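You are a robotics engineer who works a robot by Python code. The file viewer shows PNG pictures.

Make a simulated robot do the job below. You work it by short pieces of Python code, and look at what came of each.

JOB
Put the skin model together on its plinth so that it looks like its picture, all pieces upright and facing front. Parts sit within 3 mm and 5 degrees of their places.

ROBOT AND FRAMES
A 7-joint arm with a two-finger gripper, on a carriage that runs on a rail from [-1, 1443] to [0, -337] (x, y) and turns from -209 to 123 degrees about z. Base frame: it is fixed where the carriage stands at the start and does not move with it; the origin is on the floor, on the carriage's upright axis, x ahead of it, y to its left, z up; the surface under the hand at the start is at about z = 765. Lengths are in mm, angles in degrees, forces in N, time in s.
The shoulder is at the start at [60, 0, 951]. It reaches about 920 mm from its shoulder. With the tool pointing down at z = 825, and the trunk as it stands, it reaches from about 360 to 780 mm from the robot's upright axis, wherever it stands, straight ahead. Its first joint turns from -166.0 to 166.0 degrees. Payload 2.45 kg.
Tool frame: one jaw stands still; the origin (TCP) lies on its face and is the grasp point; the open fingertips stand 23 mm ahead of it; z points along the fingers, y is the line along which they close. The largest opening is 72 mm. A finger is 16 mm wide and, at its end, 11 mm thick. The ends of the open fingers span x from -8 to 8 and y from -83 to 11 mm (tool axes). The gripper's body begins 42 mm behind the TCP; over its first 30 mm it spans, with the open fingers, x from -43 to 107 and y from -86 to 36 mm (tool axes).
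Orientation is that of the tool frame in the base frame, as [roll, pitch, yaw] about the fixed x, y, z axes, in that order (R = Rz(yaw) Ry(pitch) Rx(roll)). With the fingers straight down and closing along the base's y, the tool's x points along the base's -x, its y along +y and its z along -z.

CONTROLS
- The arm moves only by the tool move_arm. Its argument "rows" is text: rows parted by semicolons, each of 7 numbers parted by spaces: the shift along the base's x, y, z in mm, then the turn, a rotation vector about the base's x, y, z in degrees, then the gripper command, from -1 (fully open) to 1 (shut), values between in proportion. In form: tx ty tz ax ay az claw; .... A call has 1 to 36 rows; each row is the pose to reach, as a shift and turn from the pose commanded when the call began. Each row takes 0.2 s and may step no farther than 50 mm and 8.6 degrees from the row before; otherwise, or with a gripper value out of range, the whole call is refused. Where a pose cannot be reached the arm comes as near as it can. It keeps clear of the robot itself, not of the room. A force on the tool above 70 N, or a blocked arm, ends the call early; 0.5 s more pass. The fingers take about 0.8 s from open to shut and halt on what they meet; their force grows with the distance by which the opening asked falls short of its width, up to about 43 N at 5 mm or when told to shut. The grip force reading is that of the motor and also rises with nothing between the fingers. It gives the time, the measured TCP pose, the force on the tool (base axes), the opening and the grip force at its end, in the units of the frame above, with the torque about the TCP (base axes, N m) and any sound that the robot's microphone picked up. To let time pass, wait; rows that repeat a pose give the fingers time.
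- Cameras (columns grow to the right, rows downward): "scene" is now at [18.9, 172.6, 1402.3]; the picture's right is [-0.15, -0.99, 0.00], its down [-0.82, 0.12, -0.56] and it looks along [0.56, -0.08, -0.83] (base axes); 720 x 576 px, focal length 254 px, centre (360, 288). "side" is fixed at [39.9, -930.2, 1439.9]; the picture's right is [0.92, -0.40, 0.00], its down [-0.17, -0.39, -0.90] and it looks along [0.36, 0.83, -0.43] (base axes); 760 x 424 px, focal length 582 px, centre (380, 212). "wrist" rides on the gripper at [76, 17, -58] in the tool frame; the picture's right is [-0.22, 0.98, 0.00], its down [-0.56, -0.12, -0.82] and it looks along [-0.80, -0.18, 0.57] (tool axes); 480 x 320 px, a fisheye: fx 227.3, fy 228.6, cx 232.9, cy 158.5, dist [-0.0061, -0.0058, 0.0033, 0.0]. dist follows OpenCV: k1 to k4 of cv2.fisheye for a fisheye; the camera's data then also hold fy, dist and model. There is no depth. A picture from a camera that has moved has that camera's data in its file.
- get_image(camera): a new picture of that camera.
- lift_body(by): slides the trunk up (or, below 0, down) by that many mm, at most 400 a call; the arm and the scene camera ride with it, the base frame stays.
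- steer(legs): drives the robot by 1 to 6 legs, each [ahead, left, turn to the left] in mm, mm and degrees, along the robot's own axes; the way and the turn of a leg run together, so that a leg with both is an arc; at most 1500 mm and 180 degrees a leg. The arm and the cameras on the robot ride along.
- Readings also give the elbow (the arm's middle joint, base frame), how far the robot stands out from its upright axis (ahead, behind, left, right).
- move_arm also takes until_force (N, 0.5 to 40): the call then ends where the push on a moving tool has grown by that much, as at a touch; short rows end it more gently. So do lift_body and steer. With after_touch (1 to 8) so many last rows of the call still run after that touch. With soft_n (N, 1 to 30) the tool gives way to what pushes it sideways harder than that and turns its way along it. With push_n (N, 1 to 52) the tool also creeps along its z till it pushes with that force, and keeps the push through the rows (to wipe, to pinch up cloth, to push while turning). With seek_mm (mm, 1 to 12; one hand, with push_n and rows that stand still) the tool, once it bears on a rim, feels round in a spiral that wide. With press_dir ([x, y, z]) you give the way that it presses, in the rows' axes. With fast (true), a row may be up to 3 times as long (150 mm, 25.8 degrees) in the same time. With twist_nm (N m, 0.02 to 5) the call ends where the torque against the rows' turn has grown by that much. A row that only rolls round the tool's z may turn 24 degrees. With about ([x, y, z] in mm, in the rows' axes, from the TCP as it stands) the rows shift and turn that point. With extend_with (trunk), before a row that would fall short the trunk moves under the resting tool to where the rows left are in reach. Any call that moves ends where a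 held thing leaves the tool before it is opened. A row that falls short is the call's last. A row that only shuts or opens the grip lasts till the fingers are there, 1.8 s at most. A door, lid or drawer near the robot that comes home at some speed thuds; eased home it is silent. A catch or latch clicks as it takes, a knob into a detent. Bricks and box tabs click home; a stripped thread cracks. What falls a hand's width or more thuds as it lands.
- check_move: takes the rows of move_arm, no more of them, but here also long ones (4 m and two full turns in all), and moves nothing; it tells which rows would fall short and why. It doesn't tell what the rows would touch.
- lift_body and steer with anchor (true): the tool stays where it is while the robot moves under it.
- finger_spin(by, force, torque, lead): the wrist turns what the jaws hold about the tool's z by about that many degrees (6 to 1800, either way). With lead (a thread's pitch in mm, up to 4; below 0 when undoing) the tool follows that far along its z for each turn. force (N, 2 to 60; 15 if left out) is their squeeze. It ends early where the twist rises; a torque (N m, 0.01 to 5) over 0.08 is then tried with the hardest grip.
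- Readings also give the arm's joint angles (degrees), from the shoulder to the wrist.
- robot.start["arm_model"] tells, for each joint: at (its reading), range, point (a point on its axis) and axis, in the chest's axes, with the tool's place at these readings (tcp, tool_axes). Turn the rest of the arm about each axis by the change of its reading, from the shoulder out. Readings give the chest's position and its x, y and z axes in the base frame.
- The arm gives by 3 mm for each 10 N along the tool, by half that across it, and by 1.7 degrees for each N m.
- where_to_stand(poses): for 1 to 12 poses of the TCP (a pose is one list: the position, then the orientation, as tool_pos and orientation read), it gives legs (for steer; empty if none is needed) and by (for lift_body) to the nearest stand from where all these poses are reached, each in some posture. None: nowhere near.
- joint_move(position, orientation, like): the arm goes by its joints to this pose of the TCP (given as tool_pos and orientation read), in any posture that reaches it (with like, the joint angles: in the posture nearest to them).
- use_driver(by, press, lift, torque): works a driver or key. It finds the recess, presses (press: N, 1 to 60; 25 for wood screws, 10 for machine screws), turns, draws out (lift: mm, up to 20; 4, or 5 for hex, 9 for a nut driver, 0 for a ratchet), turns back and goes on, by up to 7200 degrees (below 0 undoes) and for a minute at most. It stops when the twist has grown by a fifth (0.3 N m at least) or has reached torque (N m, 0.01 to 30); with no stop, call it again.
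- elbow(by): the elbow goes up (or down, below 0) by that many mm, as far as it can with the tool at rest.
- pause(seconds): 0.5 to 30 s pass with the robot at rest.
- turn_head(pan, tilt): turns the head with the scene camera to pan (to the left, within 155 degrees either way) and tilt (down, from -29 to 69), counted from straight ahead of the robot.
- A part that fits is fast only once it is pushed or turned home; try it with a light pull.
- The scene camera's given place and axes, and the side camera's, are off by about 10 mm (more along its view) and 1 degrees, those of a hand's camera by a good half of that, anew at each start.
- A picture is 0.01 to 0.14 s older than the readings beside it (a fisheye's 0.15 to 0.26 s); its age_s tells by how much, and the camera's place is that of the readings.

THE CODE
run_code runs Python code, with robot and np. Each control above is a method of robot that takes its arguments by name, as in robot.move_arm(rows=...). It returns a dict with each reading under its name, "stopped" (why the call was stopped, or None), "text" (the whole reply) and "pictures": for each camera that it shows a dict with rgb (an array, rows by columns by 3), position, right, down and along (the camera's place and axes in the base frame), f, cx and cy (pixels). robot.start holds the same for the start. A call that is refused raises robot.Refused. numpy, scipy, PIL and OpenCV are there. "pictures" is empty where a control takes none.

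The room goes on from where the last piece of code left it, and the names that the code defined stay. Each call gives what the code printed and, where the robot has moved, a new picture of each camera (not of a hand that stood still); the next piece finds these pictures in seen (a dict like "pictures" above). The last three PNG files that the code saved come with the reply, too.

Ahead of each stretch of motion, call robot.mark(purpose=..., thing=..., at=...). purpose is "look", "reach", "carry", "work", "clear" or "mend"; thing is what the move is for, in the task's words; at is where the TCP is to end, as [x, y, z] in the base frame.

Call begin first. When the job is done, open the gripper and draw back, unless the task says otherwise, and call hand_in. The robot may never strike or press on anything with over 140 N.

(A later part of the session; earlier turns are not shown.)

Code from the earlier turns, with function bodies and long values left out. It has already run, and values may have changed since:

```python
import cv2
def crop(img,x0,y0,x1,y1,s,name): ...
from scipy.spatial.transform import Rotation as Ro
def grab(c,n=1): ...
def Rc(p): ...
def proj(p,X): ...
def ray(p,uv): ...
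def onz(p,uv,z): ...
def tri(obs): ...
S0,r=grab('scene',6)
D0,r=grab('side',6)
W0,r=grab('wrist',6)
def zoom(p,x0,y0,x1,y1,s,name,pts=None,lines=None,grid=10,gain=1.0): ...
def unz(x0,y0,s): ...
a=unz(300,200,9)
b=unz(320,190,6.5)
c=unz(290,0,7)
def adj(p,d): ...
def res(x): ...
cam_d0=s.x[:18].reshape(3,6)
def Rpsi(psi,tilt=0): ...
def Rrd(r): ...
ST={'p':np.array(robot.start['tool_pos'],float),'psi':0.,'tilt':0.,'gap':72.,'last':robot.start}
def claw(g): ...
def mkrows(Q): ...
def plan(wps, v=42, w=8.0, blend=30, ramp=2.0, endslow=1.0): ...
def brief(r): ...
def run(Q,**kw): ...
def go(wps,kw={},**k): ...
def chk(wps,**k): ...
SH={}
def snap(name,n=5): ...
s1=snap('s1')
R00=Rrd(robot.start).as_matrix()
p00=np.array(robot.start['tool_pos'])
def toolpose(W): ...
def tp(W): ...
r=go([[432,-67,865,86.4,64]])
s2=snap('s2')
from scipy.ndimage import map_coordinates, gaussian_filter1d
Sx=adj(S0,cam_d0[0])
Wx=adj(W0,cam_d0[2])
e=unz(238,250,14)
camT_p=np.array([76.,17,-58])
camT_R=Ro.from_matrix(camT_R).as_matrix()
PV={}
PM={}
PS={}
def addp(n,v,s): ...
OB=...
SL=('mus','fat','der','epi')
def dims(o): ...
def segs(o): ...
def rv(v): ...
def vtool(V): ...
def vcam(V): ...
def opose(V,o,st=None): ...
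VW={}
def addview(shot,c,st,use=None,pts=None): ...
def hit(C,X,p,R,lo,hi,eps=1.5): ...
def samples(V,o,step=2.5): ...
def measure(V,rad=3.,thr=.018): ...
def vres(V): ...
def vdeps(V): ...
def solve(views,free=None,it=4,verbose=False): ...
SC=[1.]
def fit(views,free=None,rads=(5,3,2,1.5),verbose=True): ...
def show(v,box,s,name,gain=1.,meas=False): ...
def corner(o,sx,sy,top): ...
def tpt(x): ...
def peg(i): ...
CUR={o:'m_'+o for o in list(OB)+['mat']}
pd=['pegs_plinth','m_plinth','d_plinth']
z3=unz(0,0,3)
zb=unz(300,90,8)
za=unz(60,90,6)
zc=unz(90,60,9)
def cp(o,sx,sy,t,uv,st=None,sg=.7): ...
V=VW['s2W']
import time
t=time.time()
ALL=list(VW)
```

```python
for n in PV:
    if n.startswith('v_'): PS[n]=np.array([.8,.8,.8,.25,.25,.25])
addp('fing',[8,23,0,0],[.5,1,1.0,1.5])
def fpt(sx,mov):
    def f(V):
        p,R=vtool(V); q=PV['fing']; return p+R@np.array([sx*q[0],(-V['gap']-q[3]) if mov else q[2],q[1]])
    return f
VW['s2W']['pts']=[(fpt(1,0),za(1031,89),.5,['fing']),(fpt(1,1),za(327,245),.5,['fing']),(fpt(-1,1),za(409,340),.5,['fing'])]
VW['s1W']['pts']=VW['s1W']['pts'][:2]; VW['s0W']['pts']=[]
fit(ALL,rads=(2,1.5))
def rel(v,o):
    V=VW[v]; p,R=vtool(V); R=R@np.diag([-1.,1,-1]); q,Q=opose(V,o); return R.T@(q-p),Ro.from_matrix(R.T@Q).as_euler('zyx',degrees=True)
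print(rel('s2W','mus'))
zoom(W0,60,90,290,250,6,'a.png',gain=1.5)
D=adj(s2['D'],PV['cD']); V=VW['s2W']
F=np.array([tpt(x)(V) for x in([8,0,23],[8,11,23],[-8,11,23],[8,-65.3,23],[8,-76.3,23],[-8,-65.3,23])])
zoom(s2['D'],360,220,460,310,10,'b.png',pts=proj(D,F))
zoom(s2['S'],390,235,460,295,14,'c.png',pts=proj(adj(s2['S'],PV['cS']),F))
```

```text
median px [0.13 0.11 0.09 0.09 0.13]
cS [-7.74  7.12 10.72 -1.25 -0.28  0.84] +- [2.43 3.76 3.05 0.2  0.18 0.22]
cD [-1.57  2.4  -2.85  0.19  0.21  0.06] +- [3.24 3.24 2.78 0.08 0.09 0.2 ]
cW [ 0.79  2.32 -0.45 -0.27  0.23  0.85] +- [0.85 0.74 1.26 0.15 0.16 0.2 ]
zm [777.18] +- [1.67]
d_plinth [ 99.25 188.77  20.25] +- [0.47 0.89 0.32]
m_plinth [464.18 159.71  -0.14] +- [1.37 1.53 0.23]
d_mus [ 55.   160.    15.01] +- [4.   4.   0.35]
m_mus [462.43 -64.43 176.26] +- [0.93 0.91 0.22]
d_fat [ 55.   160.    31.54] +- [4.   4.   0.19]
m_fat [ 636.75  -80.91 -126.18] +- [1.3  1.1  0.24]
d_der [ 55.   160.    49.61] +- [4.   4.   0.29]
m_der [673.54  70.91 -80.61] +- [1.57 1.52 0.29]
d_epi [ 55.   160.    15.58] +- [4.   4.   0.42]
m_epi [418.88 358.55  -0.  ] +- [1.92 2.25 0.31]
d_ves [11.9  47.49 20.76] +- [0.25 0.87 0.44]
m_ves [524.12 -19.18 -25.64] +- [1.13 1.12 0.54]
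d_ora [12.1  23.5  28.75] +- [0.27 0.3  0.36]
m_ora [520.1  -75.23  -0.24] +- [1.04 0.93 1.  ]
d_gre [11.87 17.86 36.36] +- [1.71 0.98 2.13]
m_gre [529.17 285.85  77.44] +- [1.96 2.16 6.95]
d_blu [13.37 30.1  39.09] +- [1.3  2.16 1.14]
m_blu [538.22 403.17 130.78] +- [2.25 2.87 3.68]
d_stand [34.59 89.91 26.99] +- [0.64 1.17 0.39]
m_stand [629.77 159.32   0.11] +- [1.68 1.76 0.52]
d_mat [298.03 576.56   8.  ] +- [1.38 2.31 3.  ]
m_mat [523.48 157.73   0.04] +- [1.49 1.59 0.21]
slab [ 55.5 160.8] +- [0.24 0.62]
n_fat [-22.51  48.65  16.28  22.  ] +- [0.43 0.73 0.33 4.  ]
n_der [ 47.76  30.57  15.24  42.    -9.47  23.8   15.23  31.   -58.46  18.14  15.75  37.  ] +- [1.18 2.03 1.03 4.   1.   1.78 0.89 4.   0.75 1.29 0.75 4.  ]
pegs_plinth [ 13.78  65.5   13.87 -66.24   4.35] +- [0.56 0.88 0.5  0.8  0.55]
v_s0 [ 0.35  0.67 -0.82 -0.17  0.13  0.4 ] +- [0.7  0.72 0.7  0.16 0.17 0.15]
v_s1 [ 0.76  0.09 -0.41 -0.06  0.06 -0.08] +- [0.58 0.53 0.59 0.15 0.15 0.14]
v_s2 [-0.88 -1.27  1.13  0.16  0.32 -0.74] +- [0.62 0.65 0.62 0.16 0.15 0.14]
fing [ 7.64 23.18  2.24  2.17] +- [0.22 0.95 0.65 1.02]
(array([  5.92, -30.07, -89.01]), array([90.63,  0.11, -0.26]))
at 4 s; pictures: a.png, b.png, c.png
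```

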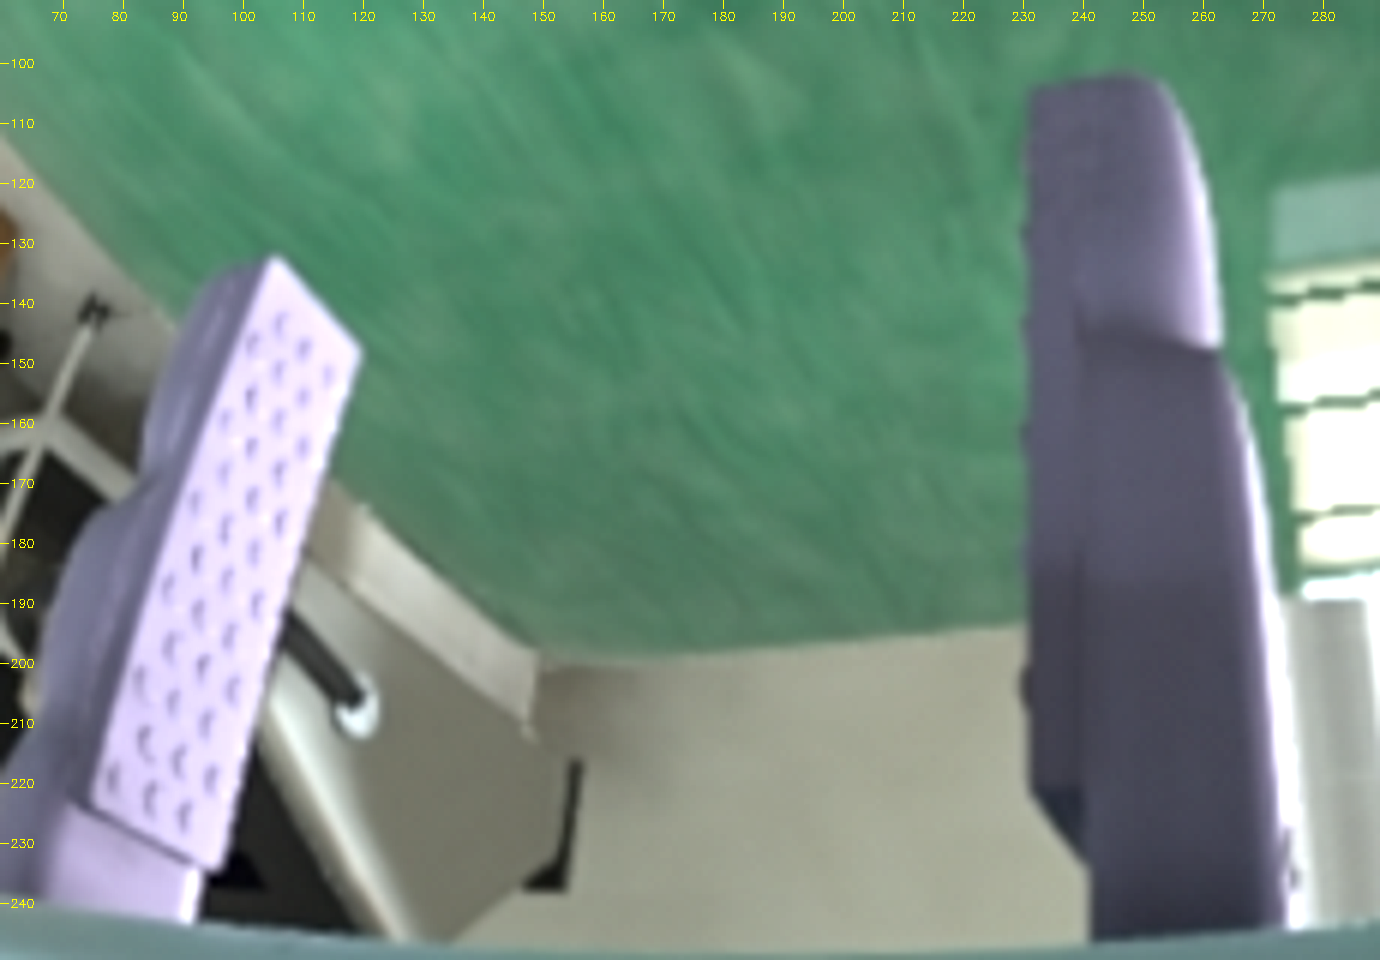

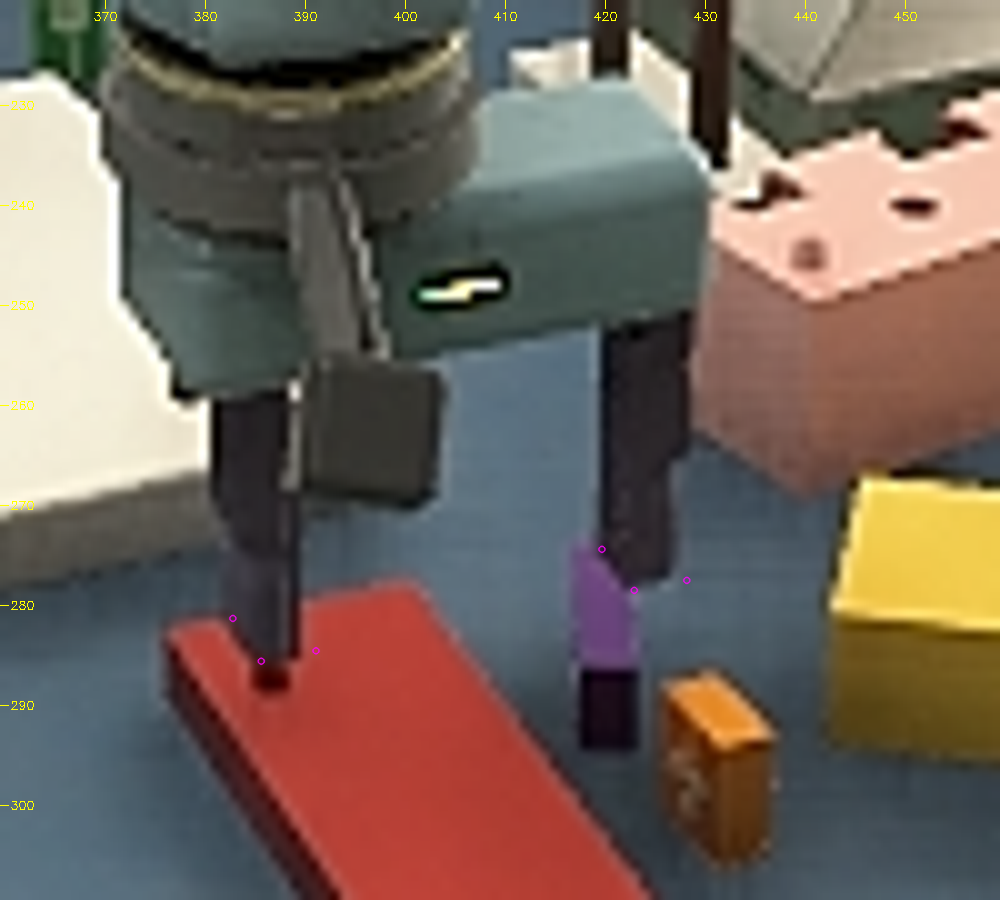

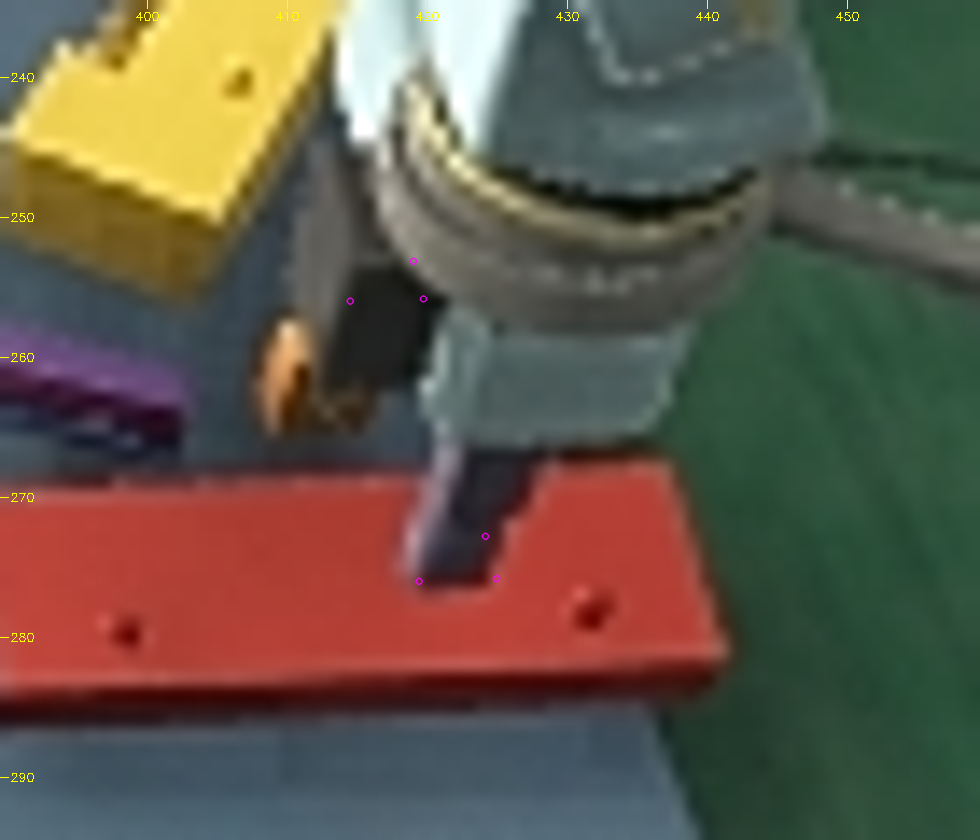

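```python
def hrel(dx,dy,dz,dpsi=0,gap=None):
    d=rv([0,0,ST['psi']])@np.array([dx,dy,dz],float); return [*(ST['p']+d),ST['psi']+dpsi,ST['gap'] if gap is None else gap]
def grip(g): return run([[*ST['p'],ST['psi'],g,ST['tilt']]])
g=hrel(5.9,-1.2,-62.5,.6); g1=hrel(5.9,-1.2,-32,.6); print(g)
robot.mark(purpose='reach',thing='muscle layer',at=[float(v) for v in g[:3]])
r=go([g1,g],v=25,blend=15)
s3=snap('s3')
addview('s3','W',CUR); fit(['s3W'],free=['v_s3']); print(rel('s3W','mus'))
show('s3W',(0,0,330,250),4,'a.png')
```

```text
[np.float64(433.5680961393369), np.float64(-61.18699092570837), np.float64(802.5), 87.0, 64.0]
{'stopped': None, 'clock': 5.4, 'tool_pos': [433.4, -62.3, 801.8], 'orientation': [-179.8, 0.0, -93.1], 'ft_force': [0.7, 0.2, 0.4], 'moment': [0.03, 0.05, 0.01], 'finger_gap': 65.3, 'grip_force': 0.1, 'joint angles': [19.7, 31.5, 12.7, 131.1, -26.1, 21.9, -81.7]}
  > joints allow a turn about the tool's z of: [360.0, -120.0]
median px [0.31]
v_s3 [-0.07  2.07 -3.43 -0.02  0.01  0.52] +- [0.09 0.23 0.11 0.06 0.05 0.05]
(array([ -3.52, -28.94, -22.75]), array([89.08,  0.03,  0.11]))
at 5 s; pictures: scene, wrist, side, a.png
```

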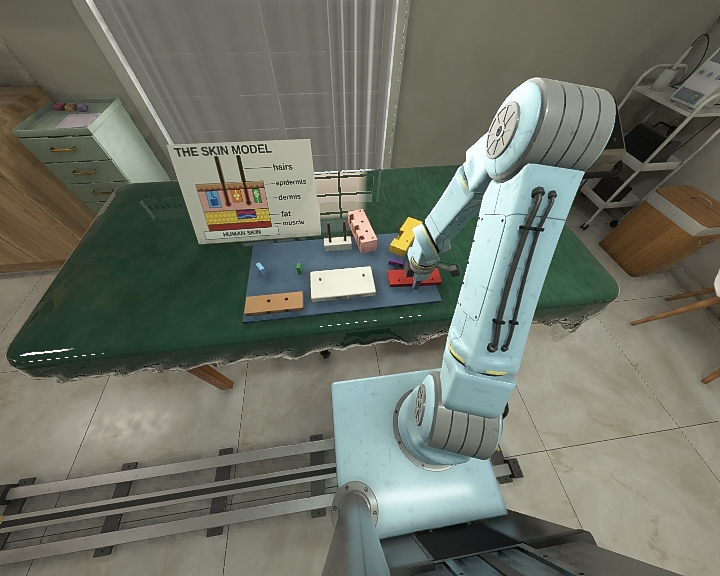

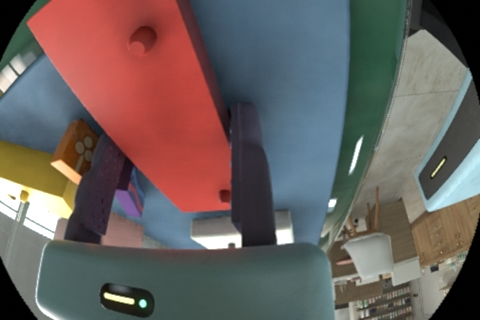

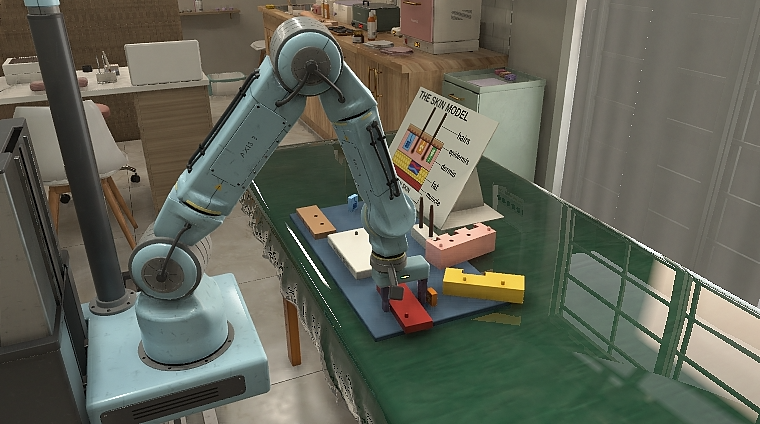

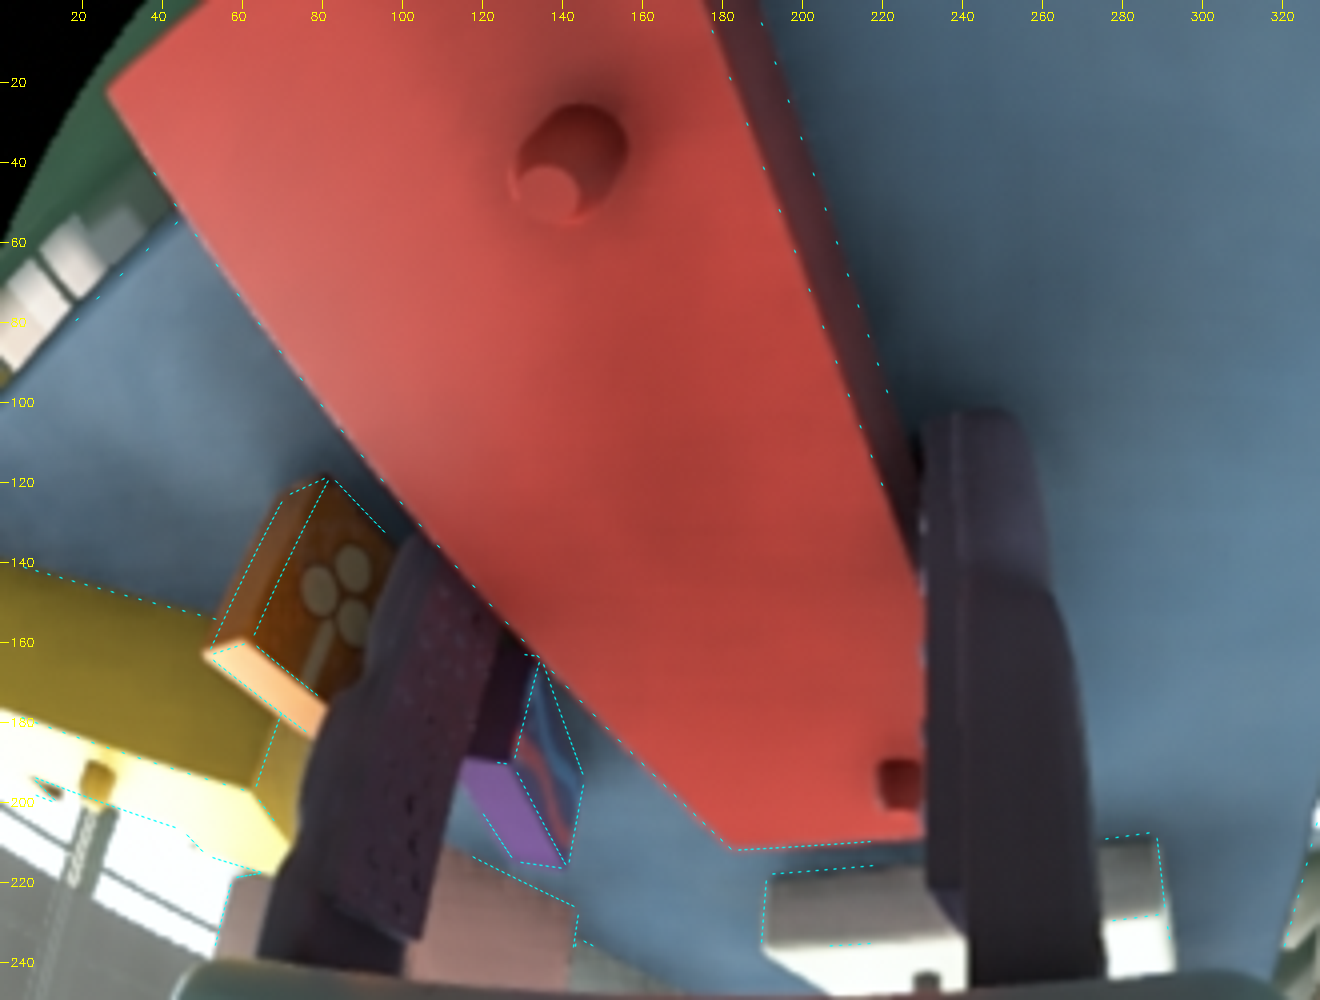

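```python
import inspect
_old=samples.__code__
consts=tuple(244 if (isinstance(k,int) and k==232) else k for k in _old.co_consts); samples.__code__=_old.replace(co_consts=consts)
ALL=list(VW); fit(ALL,rads=(4,3,2,1.5,1.5)); print(rel('s3W','mus'))
show('s3W',(0,0,330,250),4,'a.png')
r=grip(0)
s4=snap('s4')
```

```text
median px [0.13 0.11 0.1  0.1  0.14 0.16]
cS [-3.    4.84  9.08 -1.26 -0.19  0.74] +- [2.22 3.56 2.93 0.19 0.18 0.21]
cD [ 1.23  7.81 -6.    0.21  0.25 -0.02] +- [3.07 2.85 2.62 0.07 0.09 0.19]
cW [-0.2   1.13  0.44 -0.34  0.3   0.67] +- [0.74 0.64 1.21 0.11 0.11 0.19]
zm [778.96] +- [1.42]
d_plinth [ 98.62 187.55  20.21] +- [0.41 0.82 0.23]
m_plinth [464.94 156.65  -0.38] +- [1.19 1.33 0.22]
d_mus [ 55.   160.    15.11] +- [4.   4.   0.22]
m_mus [462.83 -65.89 176.11] +- [0.77 0.82 0.2 ]
d_fat [ 55.   160.    31.28] +- [4.   4.   0.15]
m_fat [ 635.79  -82.59 -126.26] +- [1.09 1.04 0.23]
d_der [ 55.   160.    49.25] +- [4.   4.   0.27]
m_der [672.51  68.14 -80.57] +- [1.34 1.38 0.25]
d_epi [ 55.   160.    15.51] +- [4.   4.   0.41]
m_epi [420.4  354.38  -0.1 ] +- [1.73 1.98 0.3 ]
d_ves [11.9  47.11 21.13] +- [0.2  0.73 0.29]
m_ves [523.97 -21.32 -25.58] +- [0.95 1.   0.37]
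d_ora [11.93 23.34 29.04] +- [0.22 0.27 0.2 ]
m_ora [519.92 -76.96   0.22] +- [0.85 0.84 0.7 ]
d_gre [11.77 17.8  36.25] +- [1.72 2.01 2.32]
m_gre [529.7  281.94  77.64] +- [2.08 1.97 6.96]
d_blu [13.38 29.82 38.89] +- [1.16 2.14 1.04]
m_blu [538.95 398.26 130.92] +- [2.05 2.55 3.57]
d_stand [34.41 88.98 26.77] +- [0.64 1.23 0.37]
m_stand [629.32 156.23   0.04] +- [1.47 1.64 0.52]
d_mat [295.42 572.96   8.  ] +- [1.23 2.05 3.  ]
m_mat [523.88 154.6   -0.03] +- [1.3  1.42 0.2 ]
slab [ 55.03 159.54] +- [0.21 0.52]
n_fat [-22.29  48.23  16.03  22.  ] +- [0.41 0.71 0.31 4.  ]
n_der [ 47.5   30.38  15.19  42.    -9.31  23.64  15.12  31.   -58.08  17.81  15.51  37.  ] +- [1.17 2.02 1.01 4.   0.99 1.77 0.88 4.   0.76 1.32 0.78 4.  ]
pegs_plinth [ 13.61  65.19  14.01 -65.74   4.26] +- [0.55 0.86 0.48 0.77 0.53]
v_s0 [ 0.37  0.66 -0.83 -0.16  0.11  0.2 ] +- [0.7  0.71 0.69 0.14 0.15 0.12]
v_s1 [ 0.53 -0.56  0.26 -0.   -0.   -0.34] +- [0.52 0.46 0.54 0.11 0.12 0.1 ]
v_s2 [-0.9  -3.02  2.87  0.22  0.29 -1.03] +- [0.43 0.46 0.44 0.11 0.11 0.1 ]
fing [ 7.58 23.04  1.62  1.75] +- [0.21 0.95 0.61 0.98]
v_s3 [ 0.07  1.44 -1.32 -0.04  0.    0.2 ] +- [0.44 0.45 0.47 0.1  0.1  0.09]
(array([ -4.16, -29.27, -23.08]), array([89.26,  0.01,  0.11]))
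{'stopped': None, 'clock': 6.4, 'tool_pos': [433.7, -62.2, 802.1], 'orientation': [180.0, 0.0, -93.2], 'ft_force': [0.6, 0.5, 0.1], 'moment': [-0.06, -0.06, 0.07], 'finger_gap': 54.4, 'grip_force': 41.7, 'joint angles': [19.8, 31.5, 12.8, 131.0, -26.1, 22.2, -81.9]}
  > mean force: [0.42, 0.07, 0.43]
  > joints allow a turn about the tool's z of: [360.0, -120.0]
at 6 s; pictures: scene, wrist, side, a.png
```

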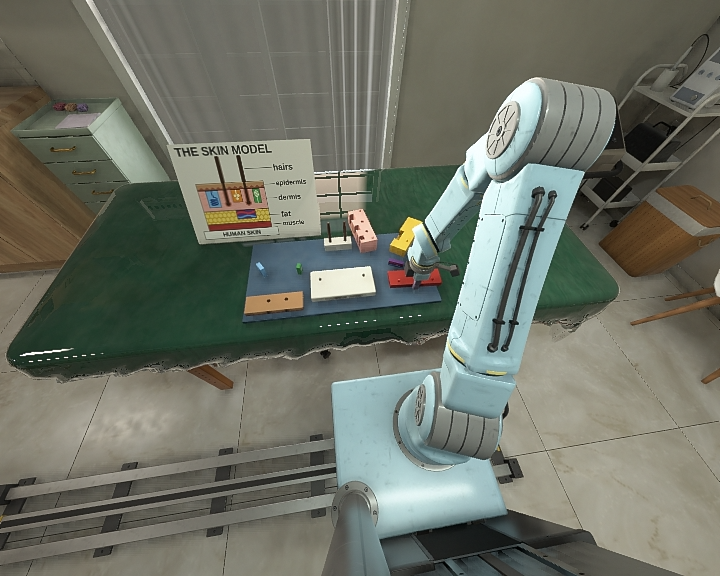

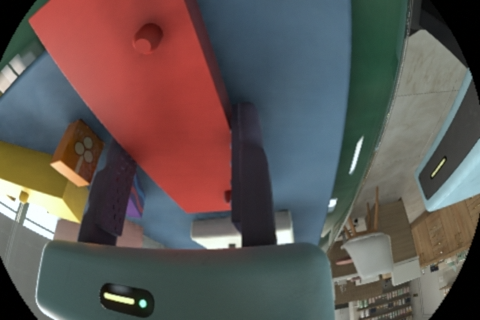

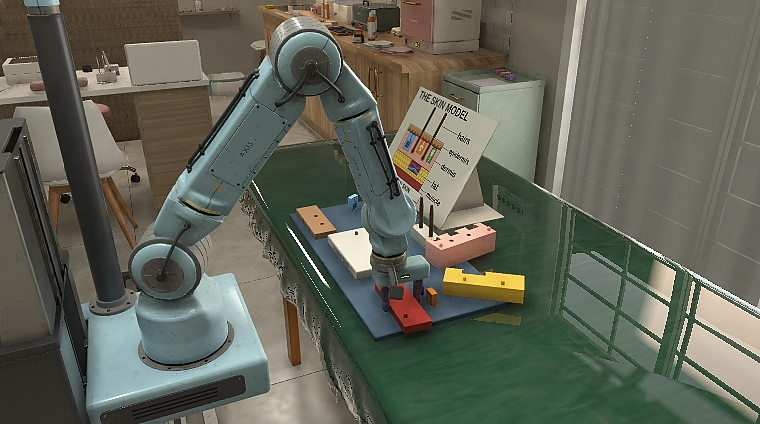

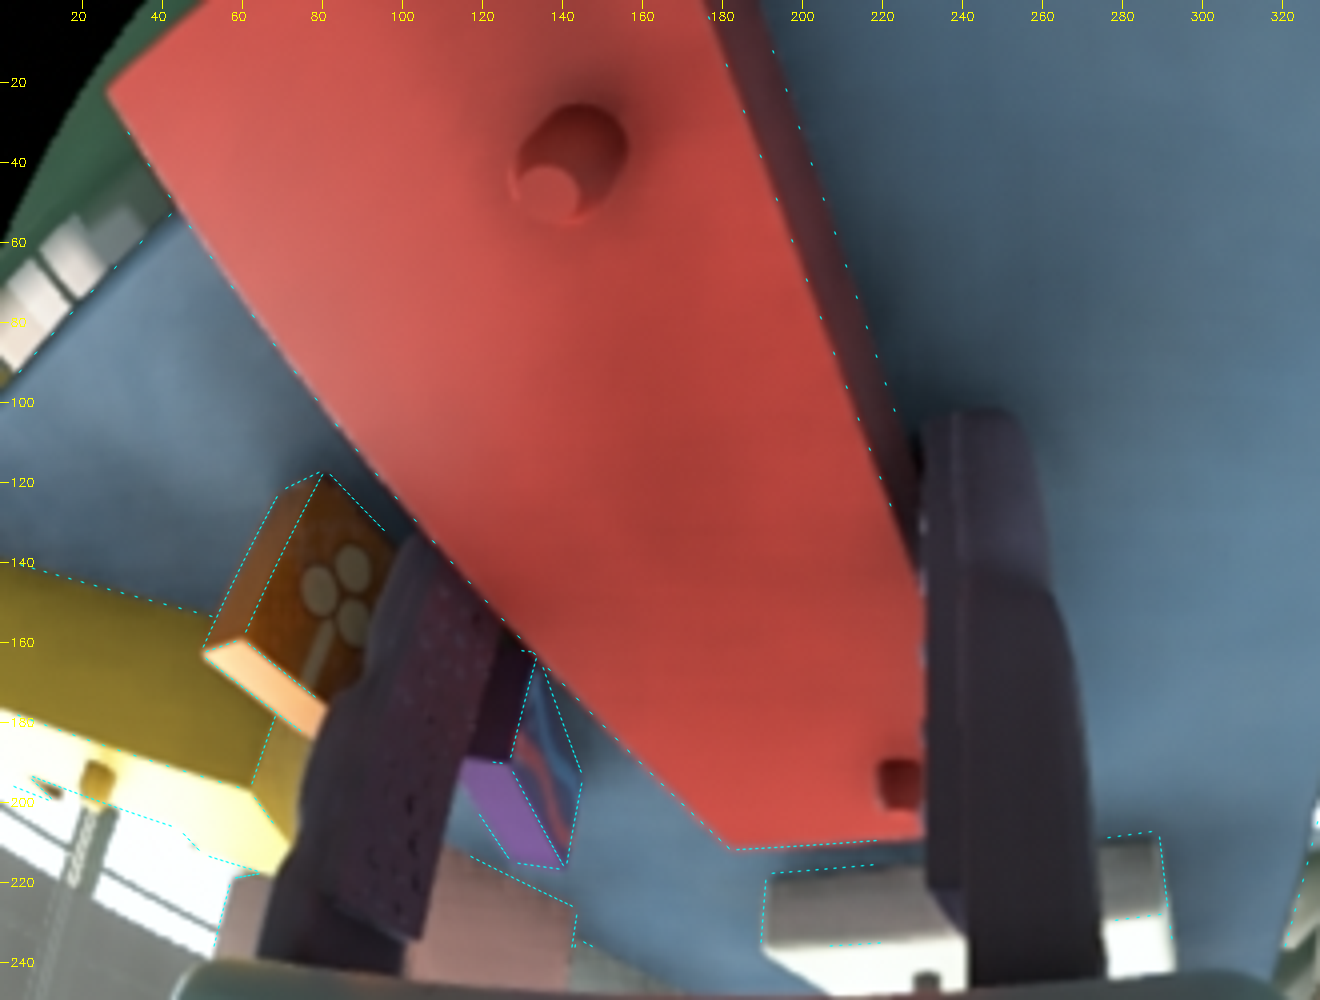

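```python
_old=samples.__code__
samples.__code__=_old.replace(co_consts=tuple(253 if (isinstance(k,int) and k==244) else k for k in _old.co_consts))
addp('iW',np.zeros(5),[5,1,4,4,.01]); addp('iS',np.zeros(3),[4,2,2]); addp('iD',np.zeros(3),[9,2,2])
def vcam(V):
    k=PV['i'+V['c']]
    if V['c']!='W':
        q=adj(V['p'],PV['c'+V['c']]); q['f']=q['f']+k[0]; q['cx']=q['cx']+k[1]; q['cy']=q['cy']+k[2]; return q
    p,R=vtool(V); d=PV['cW']; q=dict(V['p']); q['position']=p+R@(camT_p+d[:3]); M=(R@rv(d[3:])@camT_R.T).T
    q['right'],q['down'],q['along']=M
    q['f']=q['f']+k[0]; q['fy']=q['fy']+k[0]+k[1]; q['cx']=q['cx']+k[2]; q['cy']=q['cy']+k[3]; q['dist']=q['dist']+np.array([k[4],0,0,0])
    return q
def vdeps(V):
    D={'c'+V['c'],'i'+V['c'],'v_'+V['shot'],'zm','slab'}
    for o in V['E']: D|={'d_'+o,V['st'][o],'n_'+o}
    for q in V['pts']: D|=set(q[3])
    return D
fit(ALL,rads=(4,3,2,1.5,1.5)); print(rel('s3W','mus'))
for k in('s0','s1','s2','s3'):
    V=VW[k+'W']; p,R=vtool(V); print(k,SH[k]['r']['tool_pos'],SH[k]['r']['orientation'],V['tp'],Ro.from_matrix(V['tR']).as_euler('xyz',degrees=True),p,Ro.from_matrix(R).as_euler('xyz',degrees=True))
show('s3W',(0,0,330,250),4,'a.png')
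```

```text
median px [0.13 0.11 0.09 0.09 0.14 0.15]
cS [ 1.32  4.01  3.55 -1.25 -0.08  0.65] +- [4.45 4.07 4.88 0.24 0.34 0.25]
cD [-2.17  4.15 -3.18  0.22  0.25 -0.1 ] +- [3.72 4.93 3.56 0.19 0.15 0.24]
cW [-1.14  1.36  0.72 -0.44  0.25  0.55] +- [0.92 0.67 1.24 0.18 0.21 0.27]
zm [778.68] +- [1.46]
d_plinth [ 98.74 187.52  20.28] +- [0.44 0.91 0.24]
m_plinth [464.96 156.73  -0.48] +- [1.2  1.41 0.23]
d_mus [ 55.   160.    15.08] +- [4.   4.   0.23]
m_mus [462.61 -65.57 176.07] +- [0.79 0.82 0.2 ]
d_fat [ 55.   160.    31.32] +- [4.   4.   0.17]
m_fat [ 635.54  -82.64 -126.37] +- [1.14 1.07 0.24]
d_der [ 55.   160.    49.33] +- [4.   4.   0.29]
m_der [672.48  68.   -80.67] +- [1.39 1.44 0.27]
d_epi [ 55.   160.    15.54] +- [4.   4.   0.42]
m_epi [420.72 354.46  -0.18] +- [1.78 2.16 0.31]
d_ves [11.88 47.08 21.18] +- [0.2  0.75 0.28]
m_ves [523.75 -21.22 -25.68] +- [0.98 1.02 0.38]
d_ora [11.92 23.39 29.07] +- [0.23 0.27 0.21]
m_ora [519.65 -76.78   0.12] +- [0.89 0.87 0.71]
d_gre [11.74 17.82 36.25] +- [1.72 2.01 2.32]
m_gre [529.89 282.02  77.6 ] +- [2.11 2.11 6.97]
d_blu [14.32 29.39 38.91] +- [1.04 2.04 0.98]
m_blu [539.43 397.83 131.92] +- [2.09 2.67 3.05]
d_stand [34.36 89.42 26.89] +- [0.64 1.1  0.39]
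m_stand [629.36 155.84  -0.02] +- [1.51 1.7  0.5 ]
d_mat [295.43 572.93   8.  ] +- [1.35 2.39 3.  ]
m_mat [523.91 154.69  -0.1 ] +- [1.32 1.54 0.21]
slab [ 55.06 159.49] +- [0.22 0.58]
n_fat [-22.32  48.23  16.06  22.  ] +- [0.41 0.72 0.31 4.  ]
n_der [ 47.52  30.38  15.24  42.    -9.29  23.66  15.22  31.   -58.02  17.8   15.57  37.  ] +- [1.18 2.01 1.01 4.   1.   1.78 0.88 4.   0.77 1.32 0.79 4.  ]
pegs_plinth [ 13.59  65.2   14.05 -65.69   4.27] +- [0.55 0.87 0.48 0.79 0.54]
v_s0 [ 0.51  0.53 -0.73 -0.1   0.08  0.11] +- [0.71 0.72 0.71 0.17 0.16 0.15]
v_s1 [ 0.67 -0.12  0.18  0.04  0.   -0.38] +- [0.53 0.51 0.56 0.12 0.12 0.11]
v_s2 [-0.96 -2.83  2.86  0.21  0.29 -1.03] +- [0.44 0.46 0.44 0.11 0.11 0.1 ]
fing [ 7.51 22.96  1.88  1.25] +- [0.22 0.96 0.63 1.02]
v_s3 [-0.06  1.2  -1.31 -0.05 -0.    0.23] +- [0.45 0.47 0.48 0.1  0.1  0.1 ]
iW [-0.78 -0.49  0.97  0.59  0.  ] +- [0.55 0.45 1.15 0.8  0.  ]
iS [-2.33  0.3   0.24] +- [2.02 1.41 1.62]
iD [ 2.66 -0.02 -0.39] +- [3.06 1.83 1.89]
(array([ -3.62, -29.14, -23.37]), array([89.18,  0.  ,  0.12]))
s0 [479.7, -245.4, 1069.1] [-180.0, 0.0, 180.0] [ 480.5 -246.8 1068.9] [-180.    0.  180.] [ 481.01 -246.27 1068.17] [-179.9    -0.08 -179.89]
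s1 [451.3, -150.7, 962.7] [-179.9, -0.3, -127.8] [ 451.57 -150.29  964.39] [ 179.95   -0.37 -127.95] [ 452.24 -150.41  964.57] [ 179.92   -0.34 -128.33]
s2 [432.8, -68.1, 864.2] [-179.8, -0.1, -93.4] [433.26 -66.96 865.19] [-179.92   -0.03  -93.64] [432.3  -69.8  868.05] [179.77   0.16 -94.67]
s3 [433.4, -62.3, 801.8] [-179.8, 0.0, -93.1] [433.72 -61.57 803.31] [-179.89    0.05  -93.34] [433.66 -60.37 802.  ] [-179.88    0.    -93.11]
at 6 s; pictures: a.png
```

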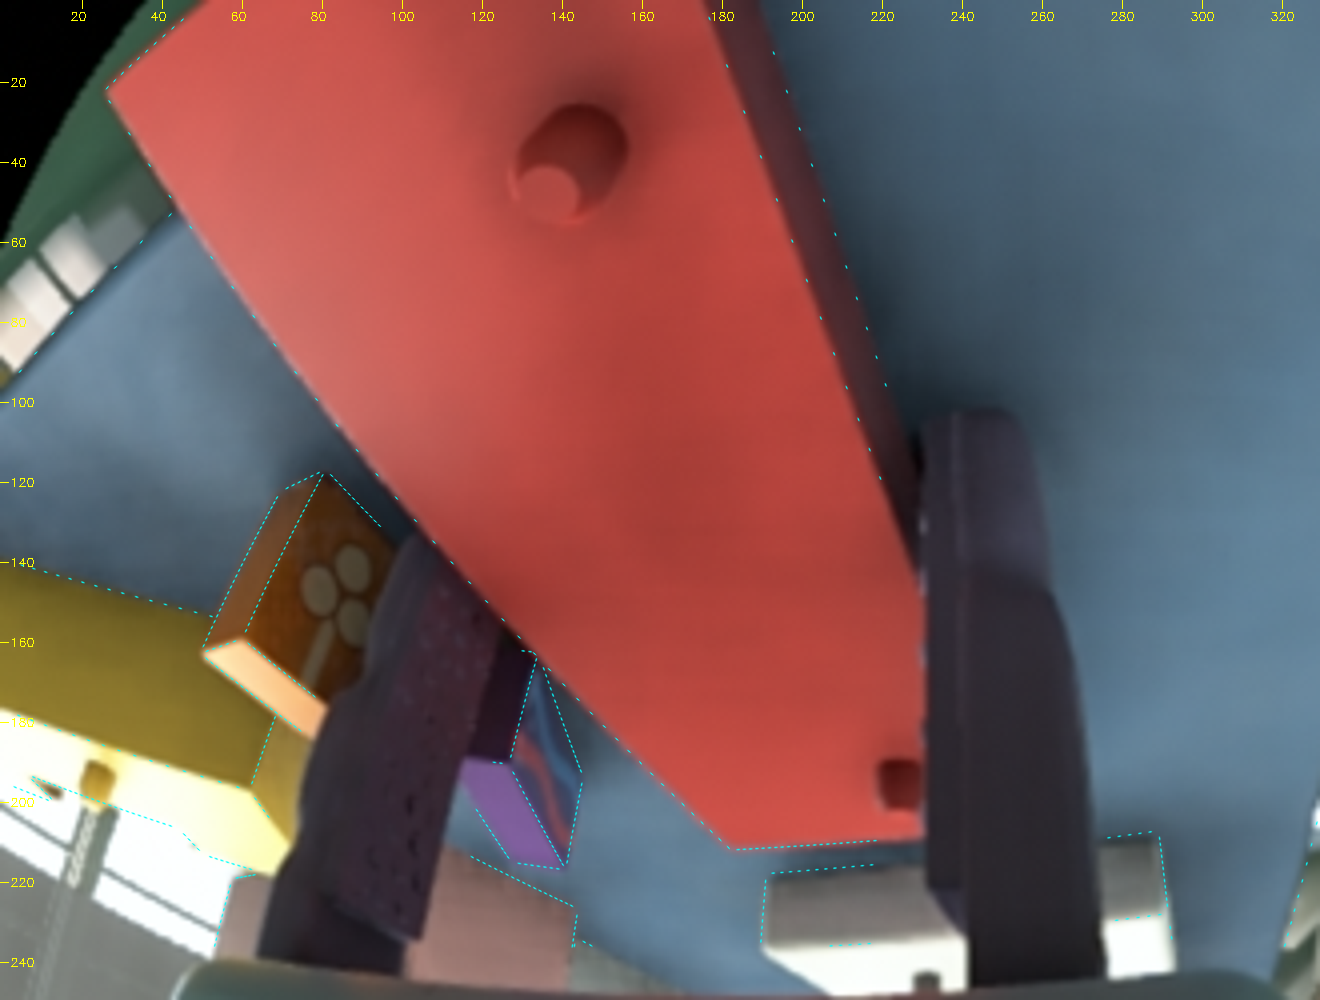

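```python
PS['iW']=np.array([.3,.1,.3,.3,.001]); PS['iS']=np.array([.5,.5,.5]); PS['iD']=np.array([1,.5,.5])
for k in('v_s1','v_s2'): PS[k]=np.array([1.5,3,3,.25,.25,1.2])
PS['v_s3']=np.array([.8,.8,1.5,.25,.25,.25]); PS['slab']=np.array([1,.3])
def inhand(o,v,name=None):
    t,e=rel(v,o); name=name or 'h_'+o; addp(name,[*t,e[0],0,0],[3,3,3,2,1,1]); CUR[o]=name
inhand('mus','s3W'); PV['h_mus'][1]+=2.5; PV['h_mus'][3]=90
addview('s4','W',CUR); PV['v_s4'][:]=PV['v_s3']
fit(['s4W'],free=['v_s4','h_mus'],verbose=False)
ALL=list(VW); fit(ALL,rads=(2,1.5,1.5),verbose=['cW','zm','slab','h_mus','m_plinth','pegs_plinth','d_plinth','d_mus','fing']+['v_s%d'%i for i in range(5)])
def loc(v,o,uv,h):
    V=VW[v]; cam=vcam(V); p,R=opose(V,o); C=R.T@(cam['position']-p); d=ray(cam,uv)@R
    return (C+d*((h-C[2])/d[:,2])[:,None])[0]
def trio(o,ob):
    A=np.zeros((3,3));b=np.zeros(3)
    for v,uv in ob:
        V=VW[v]; cam=vcam(V); p,R=opose(V,o); C=R.T@(cam['position']-p); d=(ray(cam,uv)@R)[0]; w=(cam['f']/np.linalg.norm(C))**2
        M=w*(np.eye(3)-np.outer(d,d)); A+=M; b+=M@C
    return np.linalg.solve(A,b)
z4=unz(0,0,4); z45=unz(130,0,4.5)
print('mus peg top',trio('mus',[('s3W',z4(549,194)),('s2W',z4(727,43)),('s1W',z45(597,158))]))
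print('mus peg base',loc('s3W','mus',z4(580,148),15.1))
print('mus peg2',trio('mus',[('s3W',z4(901,784)),('s1W',z45(844,400)),('s0D',b(435,633))]))
print('fat pegs',trio('fat',[('s0W',c(442,386)),('s1W',z45(371,619)),('s2W',z4(252,558)),('s0D',b(939,577))]),trio('fat',[('s0W',c(263,609)),('s1W',z45(160,661)),('s2W',z4(38,513)),('s0D',b(1188,603))]))
print('der pegs',trio('der',[('s0W',c(853,454)),('s2W',z4(499,839)),('s0D',b(786,359))]),trio('der',[('s0W',c(785,824)),('s0S',a(542,97))]))
H=dims('der')[2]; print('der holes',loc('s0W','der',c(856,553),H),loc('s0W','der',c(831,687),H))
H=dims('epi')[2]; print('epi holes',loc('s0S','epi',e(677,686),H),loc('s0S','epi',e(430,711),H),loc('s1W','epi',zb(810,617),H),loc('s1W','epi',zb(840,672),H))
show('s4W',(0,0,330,250),4,'a.png')
```

```text
median px [0.13 0.11 0.1  0.1  0.13 0.15 0.12]
cW [-0.98 -0.    1.59 -0.38  0.26  0.42] +- [0.74 0.63 1.12 0.11 0.12 0.2 ]
zm [779.61] +- [1.26]
d_plinth [ 99.05 187.97  20.3 ] +- [0.31 0.7  0.2 ]
m_plinth [466.02 156.62  -0.55] +- [1.16 1.06 0.22]
d_mus [ 55.   160.    15.13] +- [4.   4.   0.21]
slab [ 55.15 159.89] +- [0.14 0.26]
pegs_plinth [ 13.55  65.35  14.17 -65.89   4.27] +- [0.55 0.85 0.47 0.76 0.54]
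v_s0 [ 0.35  0.22 -0.07 -0.07  0.02 -0.06] +- [0.71 0.73 0.69 0.14 0.15 0.13]
v_s1 [ 0.1  -1.41  2.51 -0.05  0.02 -0.66] +- [0.62 0.55 0.7  0.11 0.12 0.12]
v_s2 [-1.11 -4.47  5.21  0.14  0.32 -1.35] +- [0.45 0.49 0.55 0.11 0.11 0.12]
fing [ 7.55 23.08  1.05  1.38] +- [0.21 0.92 0.6  0.95]
v_s3 [-0.07 -0.07  0.53 -0.06 -0.03 -0.03] +- [0.44 0.47 0.53 0.11 0.11 0.12]
h_mus [ -3.21 -26.97 -23.22  89.88   0.77   0.  ] +- [0.74 0.64 1.17 0.26 0.43 0.18]
v_s4 [ 0.03 -0.02 -0.42 -0.02 -0.01  0.01] +- [0.44 0.46 0.51 0.09 0.09 0.1 ]
mus peg top [14.05 51.93 22.83]
mus peg base [14.05 51.96 15.1 ]
mus peg2 [ 14.15 -52.39  17.69]
fat pegs [ 14.56 -37.95  34.07] [13.91 38.25 33.96]
der pegs [ 13.71 -69.66  51.9 ] [14.91 67.82 52.73]
der holes [  5.83 -34.1   49.38] [ 5.89 15.33 49.38]
epi holes [  6.4  -33.82  15.62] [ 6.47 15.45 15.62] [  5.44 -34.23  15.62] [ 6.22 15.02 15.62]
at 6 s; pictures: a.png
```

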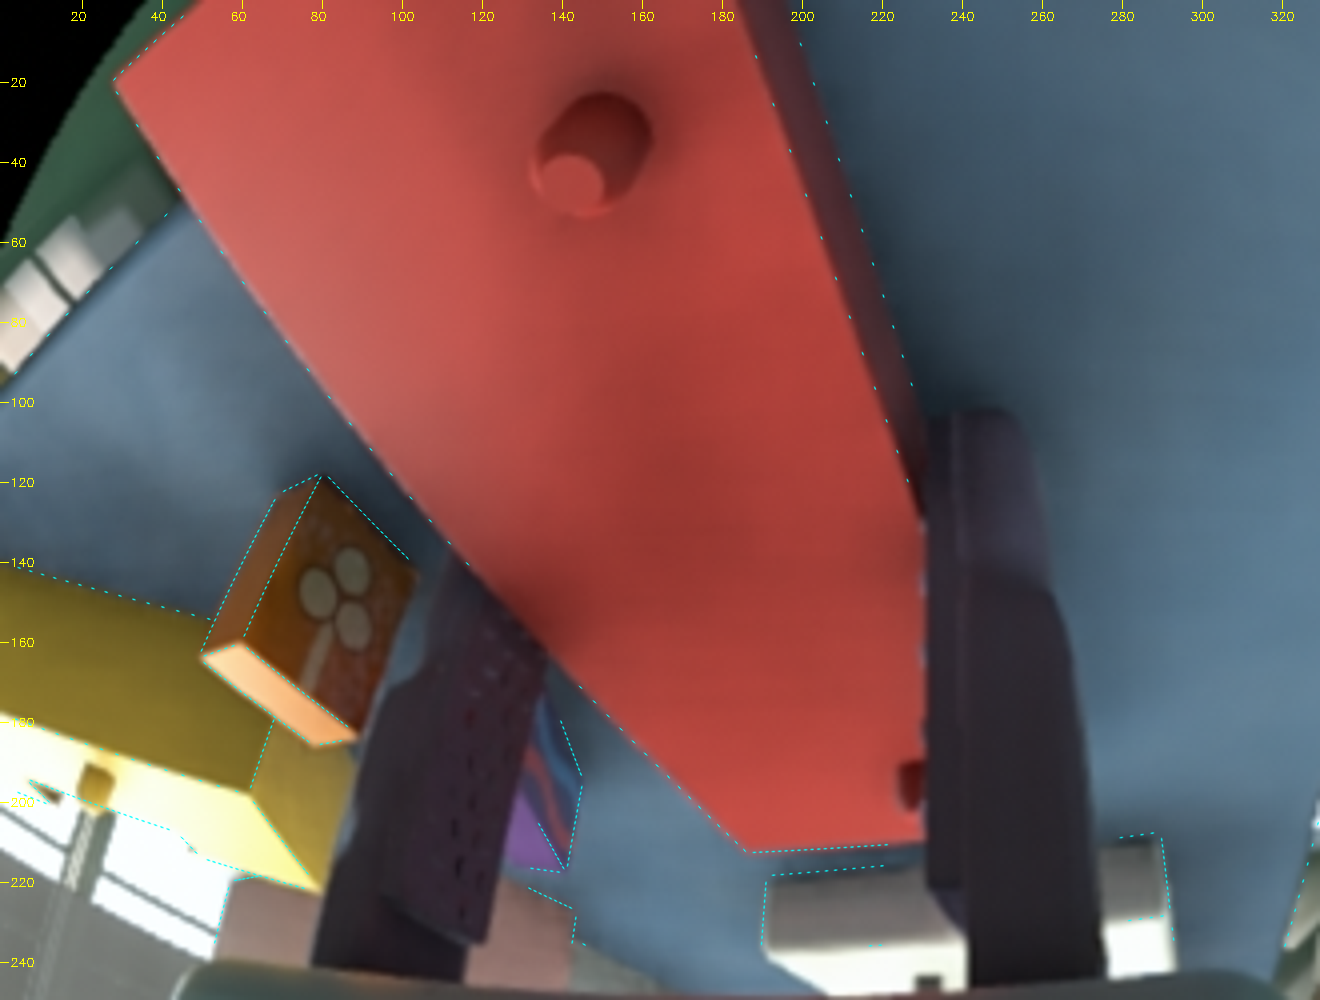

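```python
def snap(name,n=5):
    r=ST['last']; p0,_=grab('wrist',1); time.sleep(.45)
    SH[name]={'r':{k:v for k,v in r.items() if k!='pictures'}}
    for k,cn,m in(('S','scene',1),('D','side',1),('W','wrist',n)):
        p,rr=grab(cn,m); ims=p.pop('_ims'); SH[name][k]=p
    bl=lambda i:cv2.GaussianBlur(np.asarray(i,float),(0,0),1.5)
    print('frame diffs',np.array([abs(bl(i)-bl(ims[-1])).mean() for i in [p0['rgb']]+ims[:-1]]),p0['position'],p['position'],p['age_s'])
    return SH[name]
def tcp_for(o,pos,yaw):
    h=PV[CUR[o]]; psi=yaw-h[3]; psi=(psi+180)%360-180
    return np.array(pos,float)-rv([0,0,psi])@h[:3],psi
pl=PV['m_plinth']; ztop=PV['zm'][0]+dims('plinth')[2]
T,psi=tcp_for('mus',[pl[0],pl[1],ztop],pl[2]); print(T,psi)
p=ST['p']
wp=[[p[0],p[1],868,ST['psi'],0],[T[0],T[1],880,psi,0],[T[0],T[1],T[2]+18,psi,0]]
chk(wp,blend=[25,18])
robot.mark(purpose='carry',thing='muscle layer',at=[float(v) for v in T])
r=go(wp,blend=[25,18])
s5=snap('s5')
addview('s5','W',CUR); fit(['s5W'],free=['v_s5'],rads=(6,4,3,2,1.5))
show('s5W',(0,0,400,250),3.5,'a.png')
```

```text
[492.97 153.21 823.13] -90.42947935187823
26 rows every row is in reach
{'stopped': None, 'clock': 12.0, 'tool_pos': [491.8, 152.6, 841.2], 'orientation': [179.8, 0.2, 89.9], 'ft_force': [-0.3, -0.2, -0.8], 'moment': [0.0, -0.01, 0.06], 'finger_gap': 53.9, 'grip_force': 41.5, 'joint angles': [-38.1, 34.5, -24.9, 114.8, 13.4, 41.3, 76.7]}
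  > joints allow a turn about the tool's z of: [200.0, -310.0]
frame diffs [0.37 2.11 2.57 4.66 3.57] [508.2 228.1 900.2] [508.2 228.1 900.2] 0.218
median px [0.27]
v_s5 [ 1.33 -2.53  2.18 -0.13 -0.03 -0.04] +- [0.1  0.21 0.17 0.04 0.06 0.04]
at 12 s; pictures: scene, wrist, side, a.png
```

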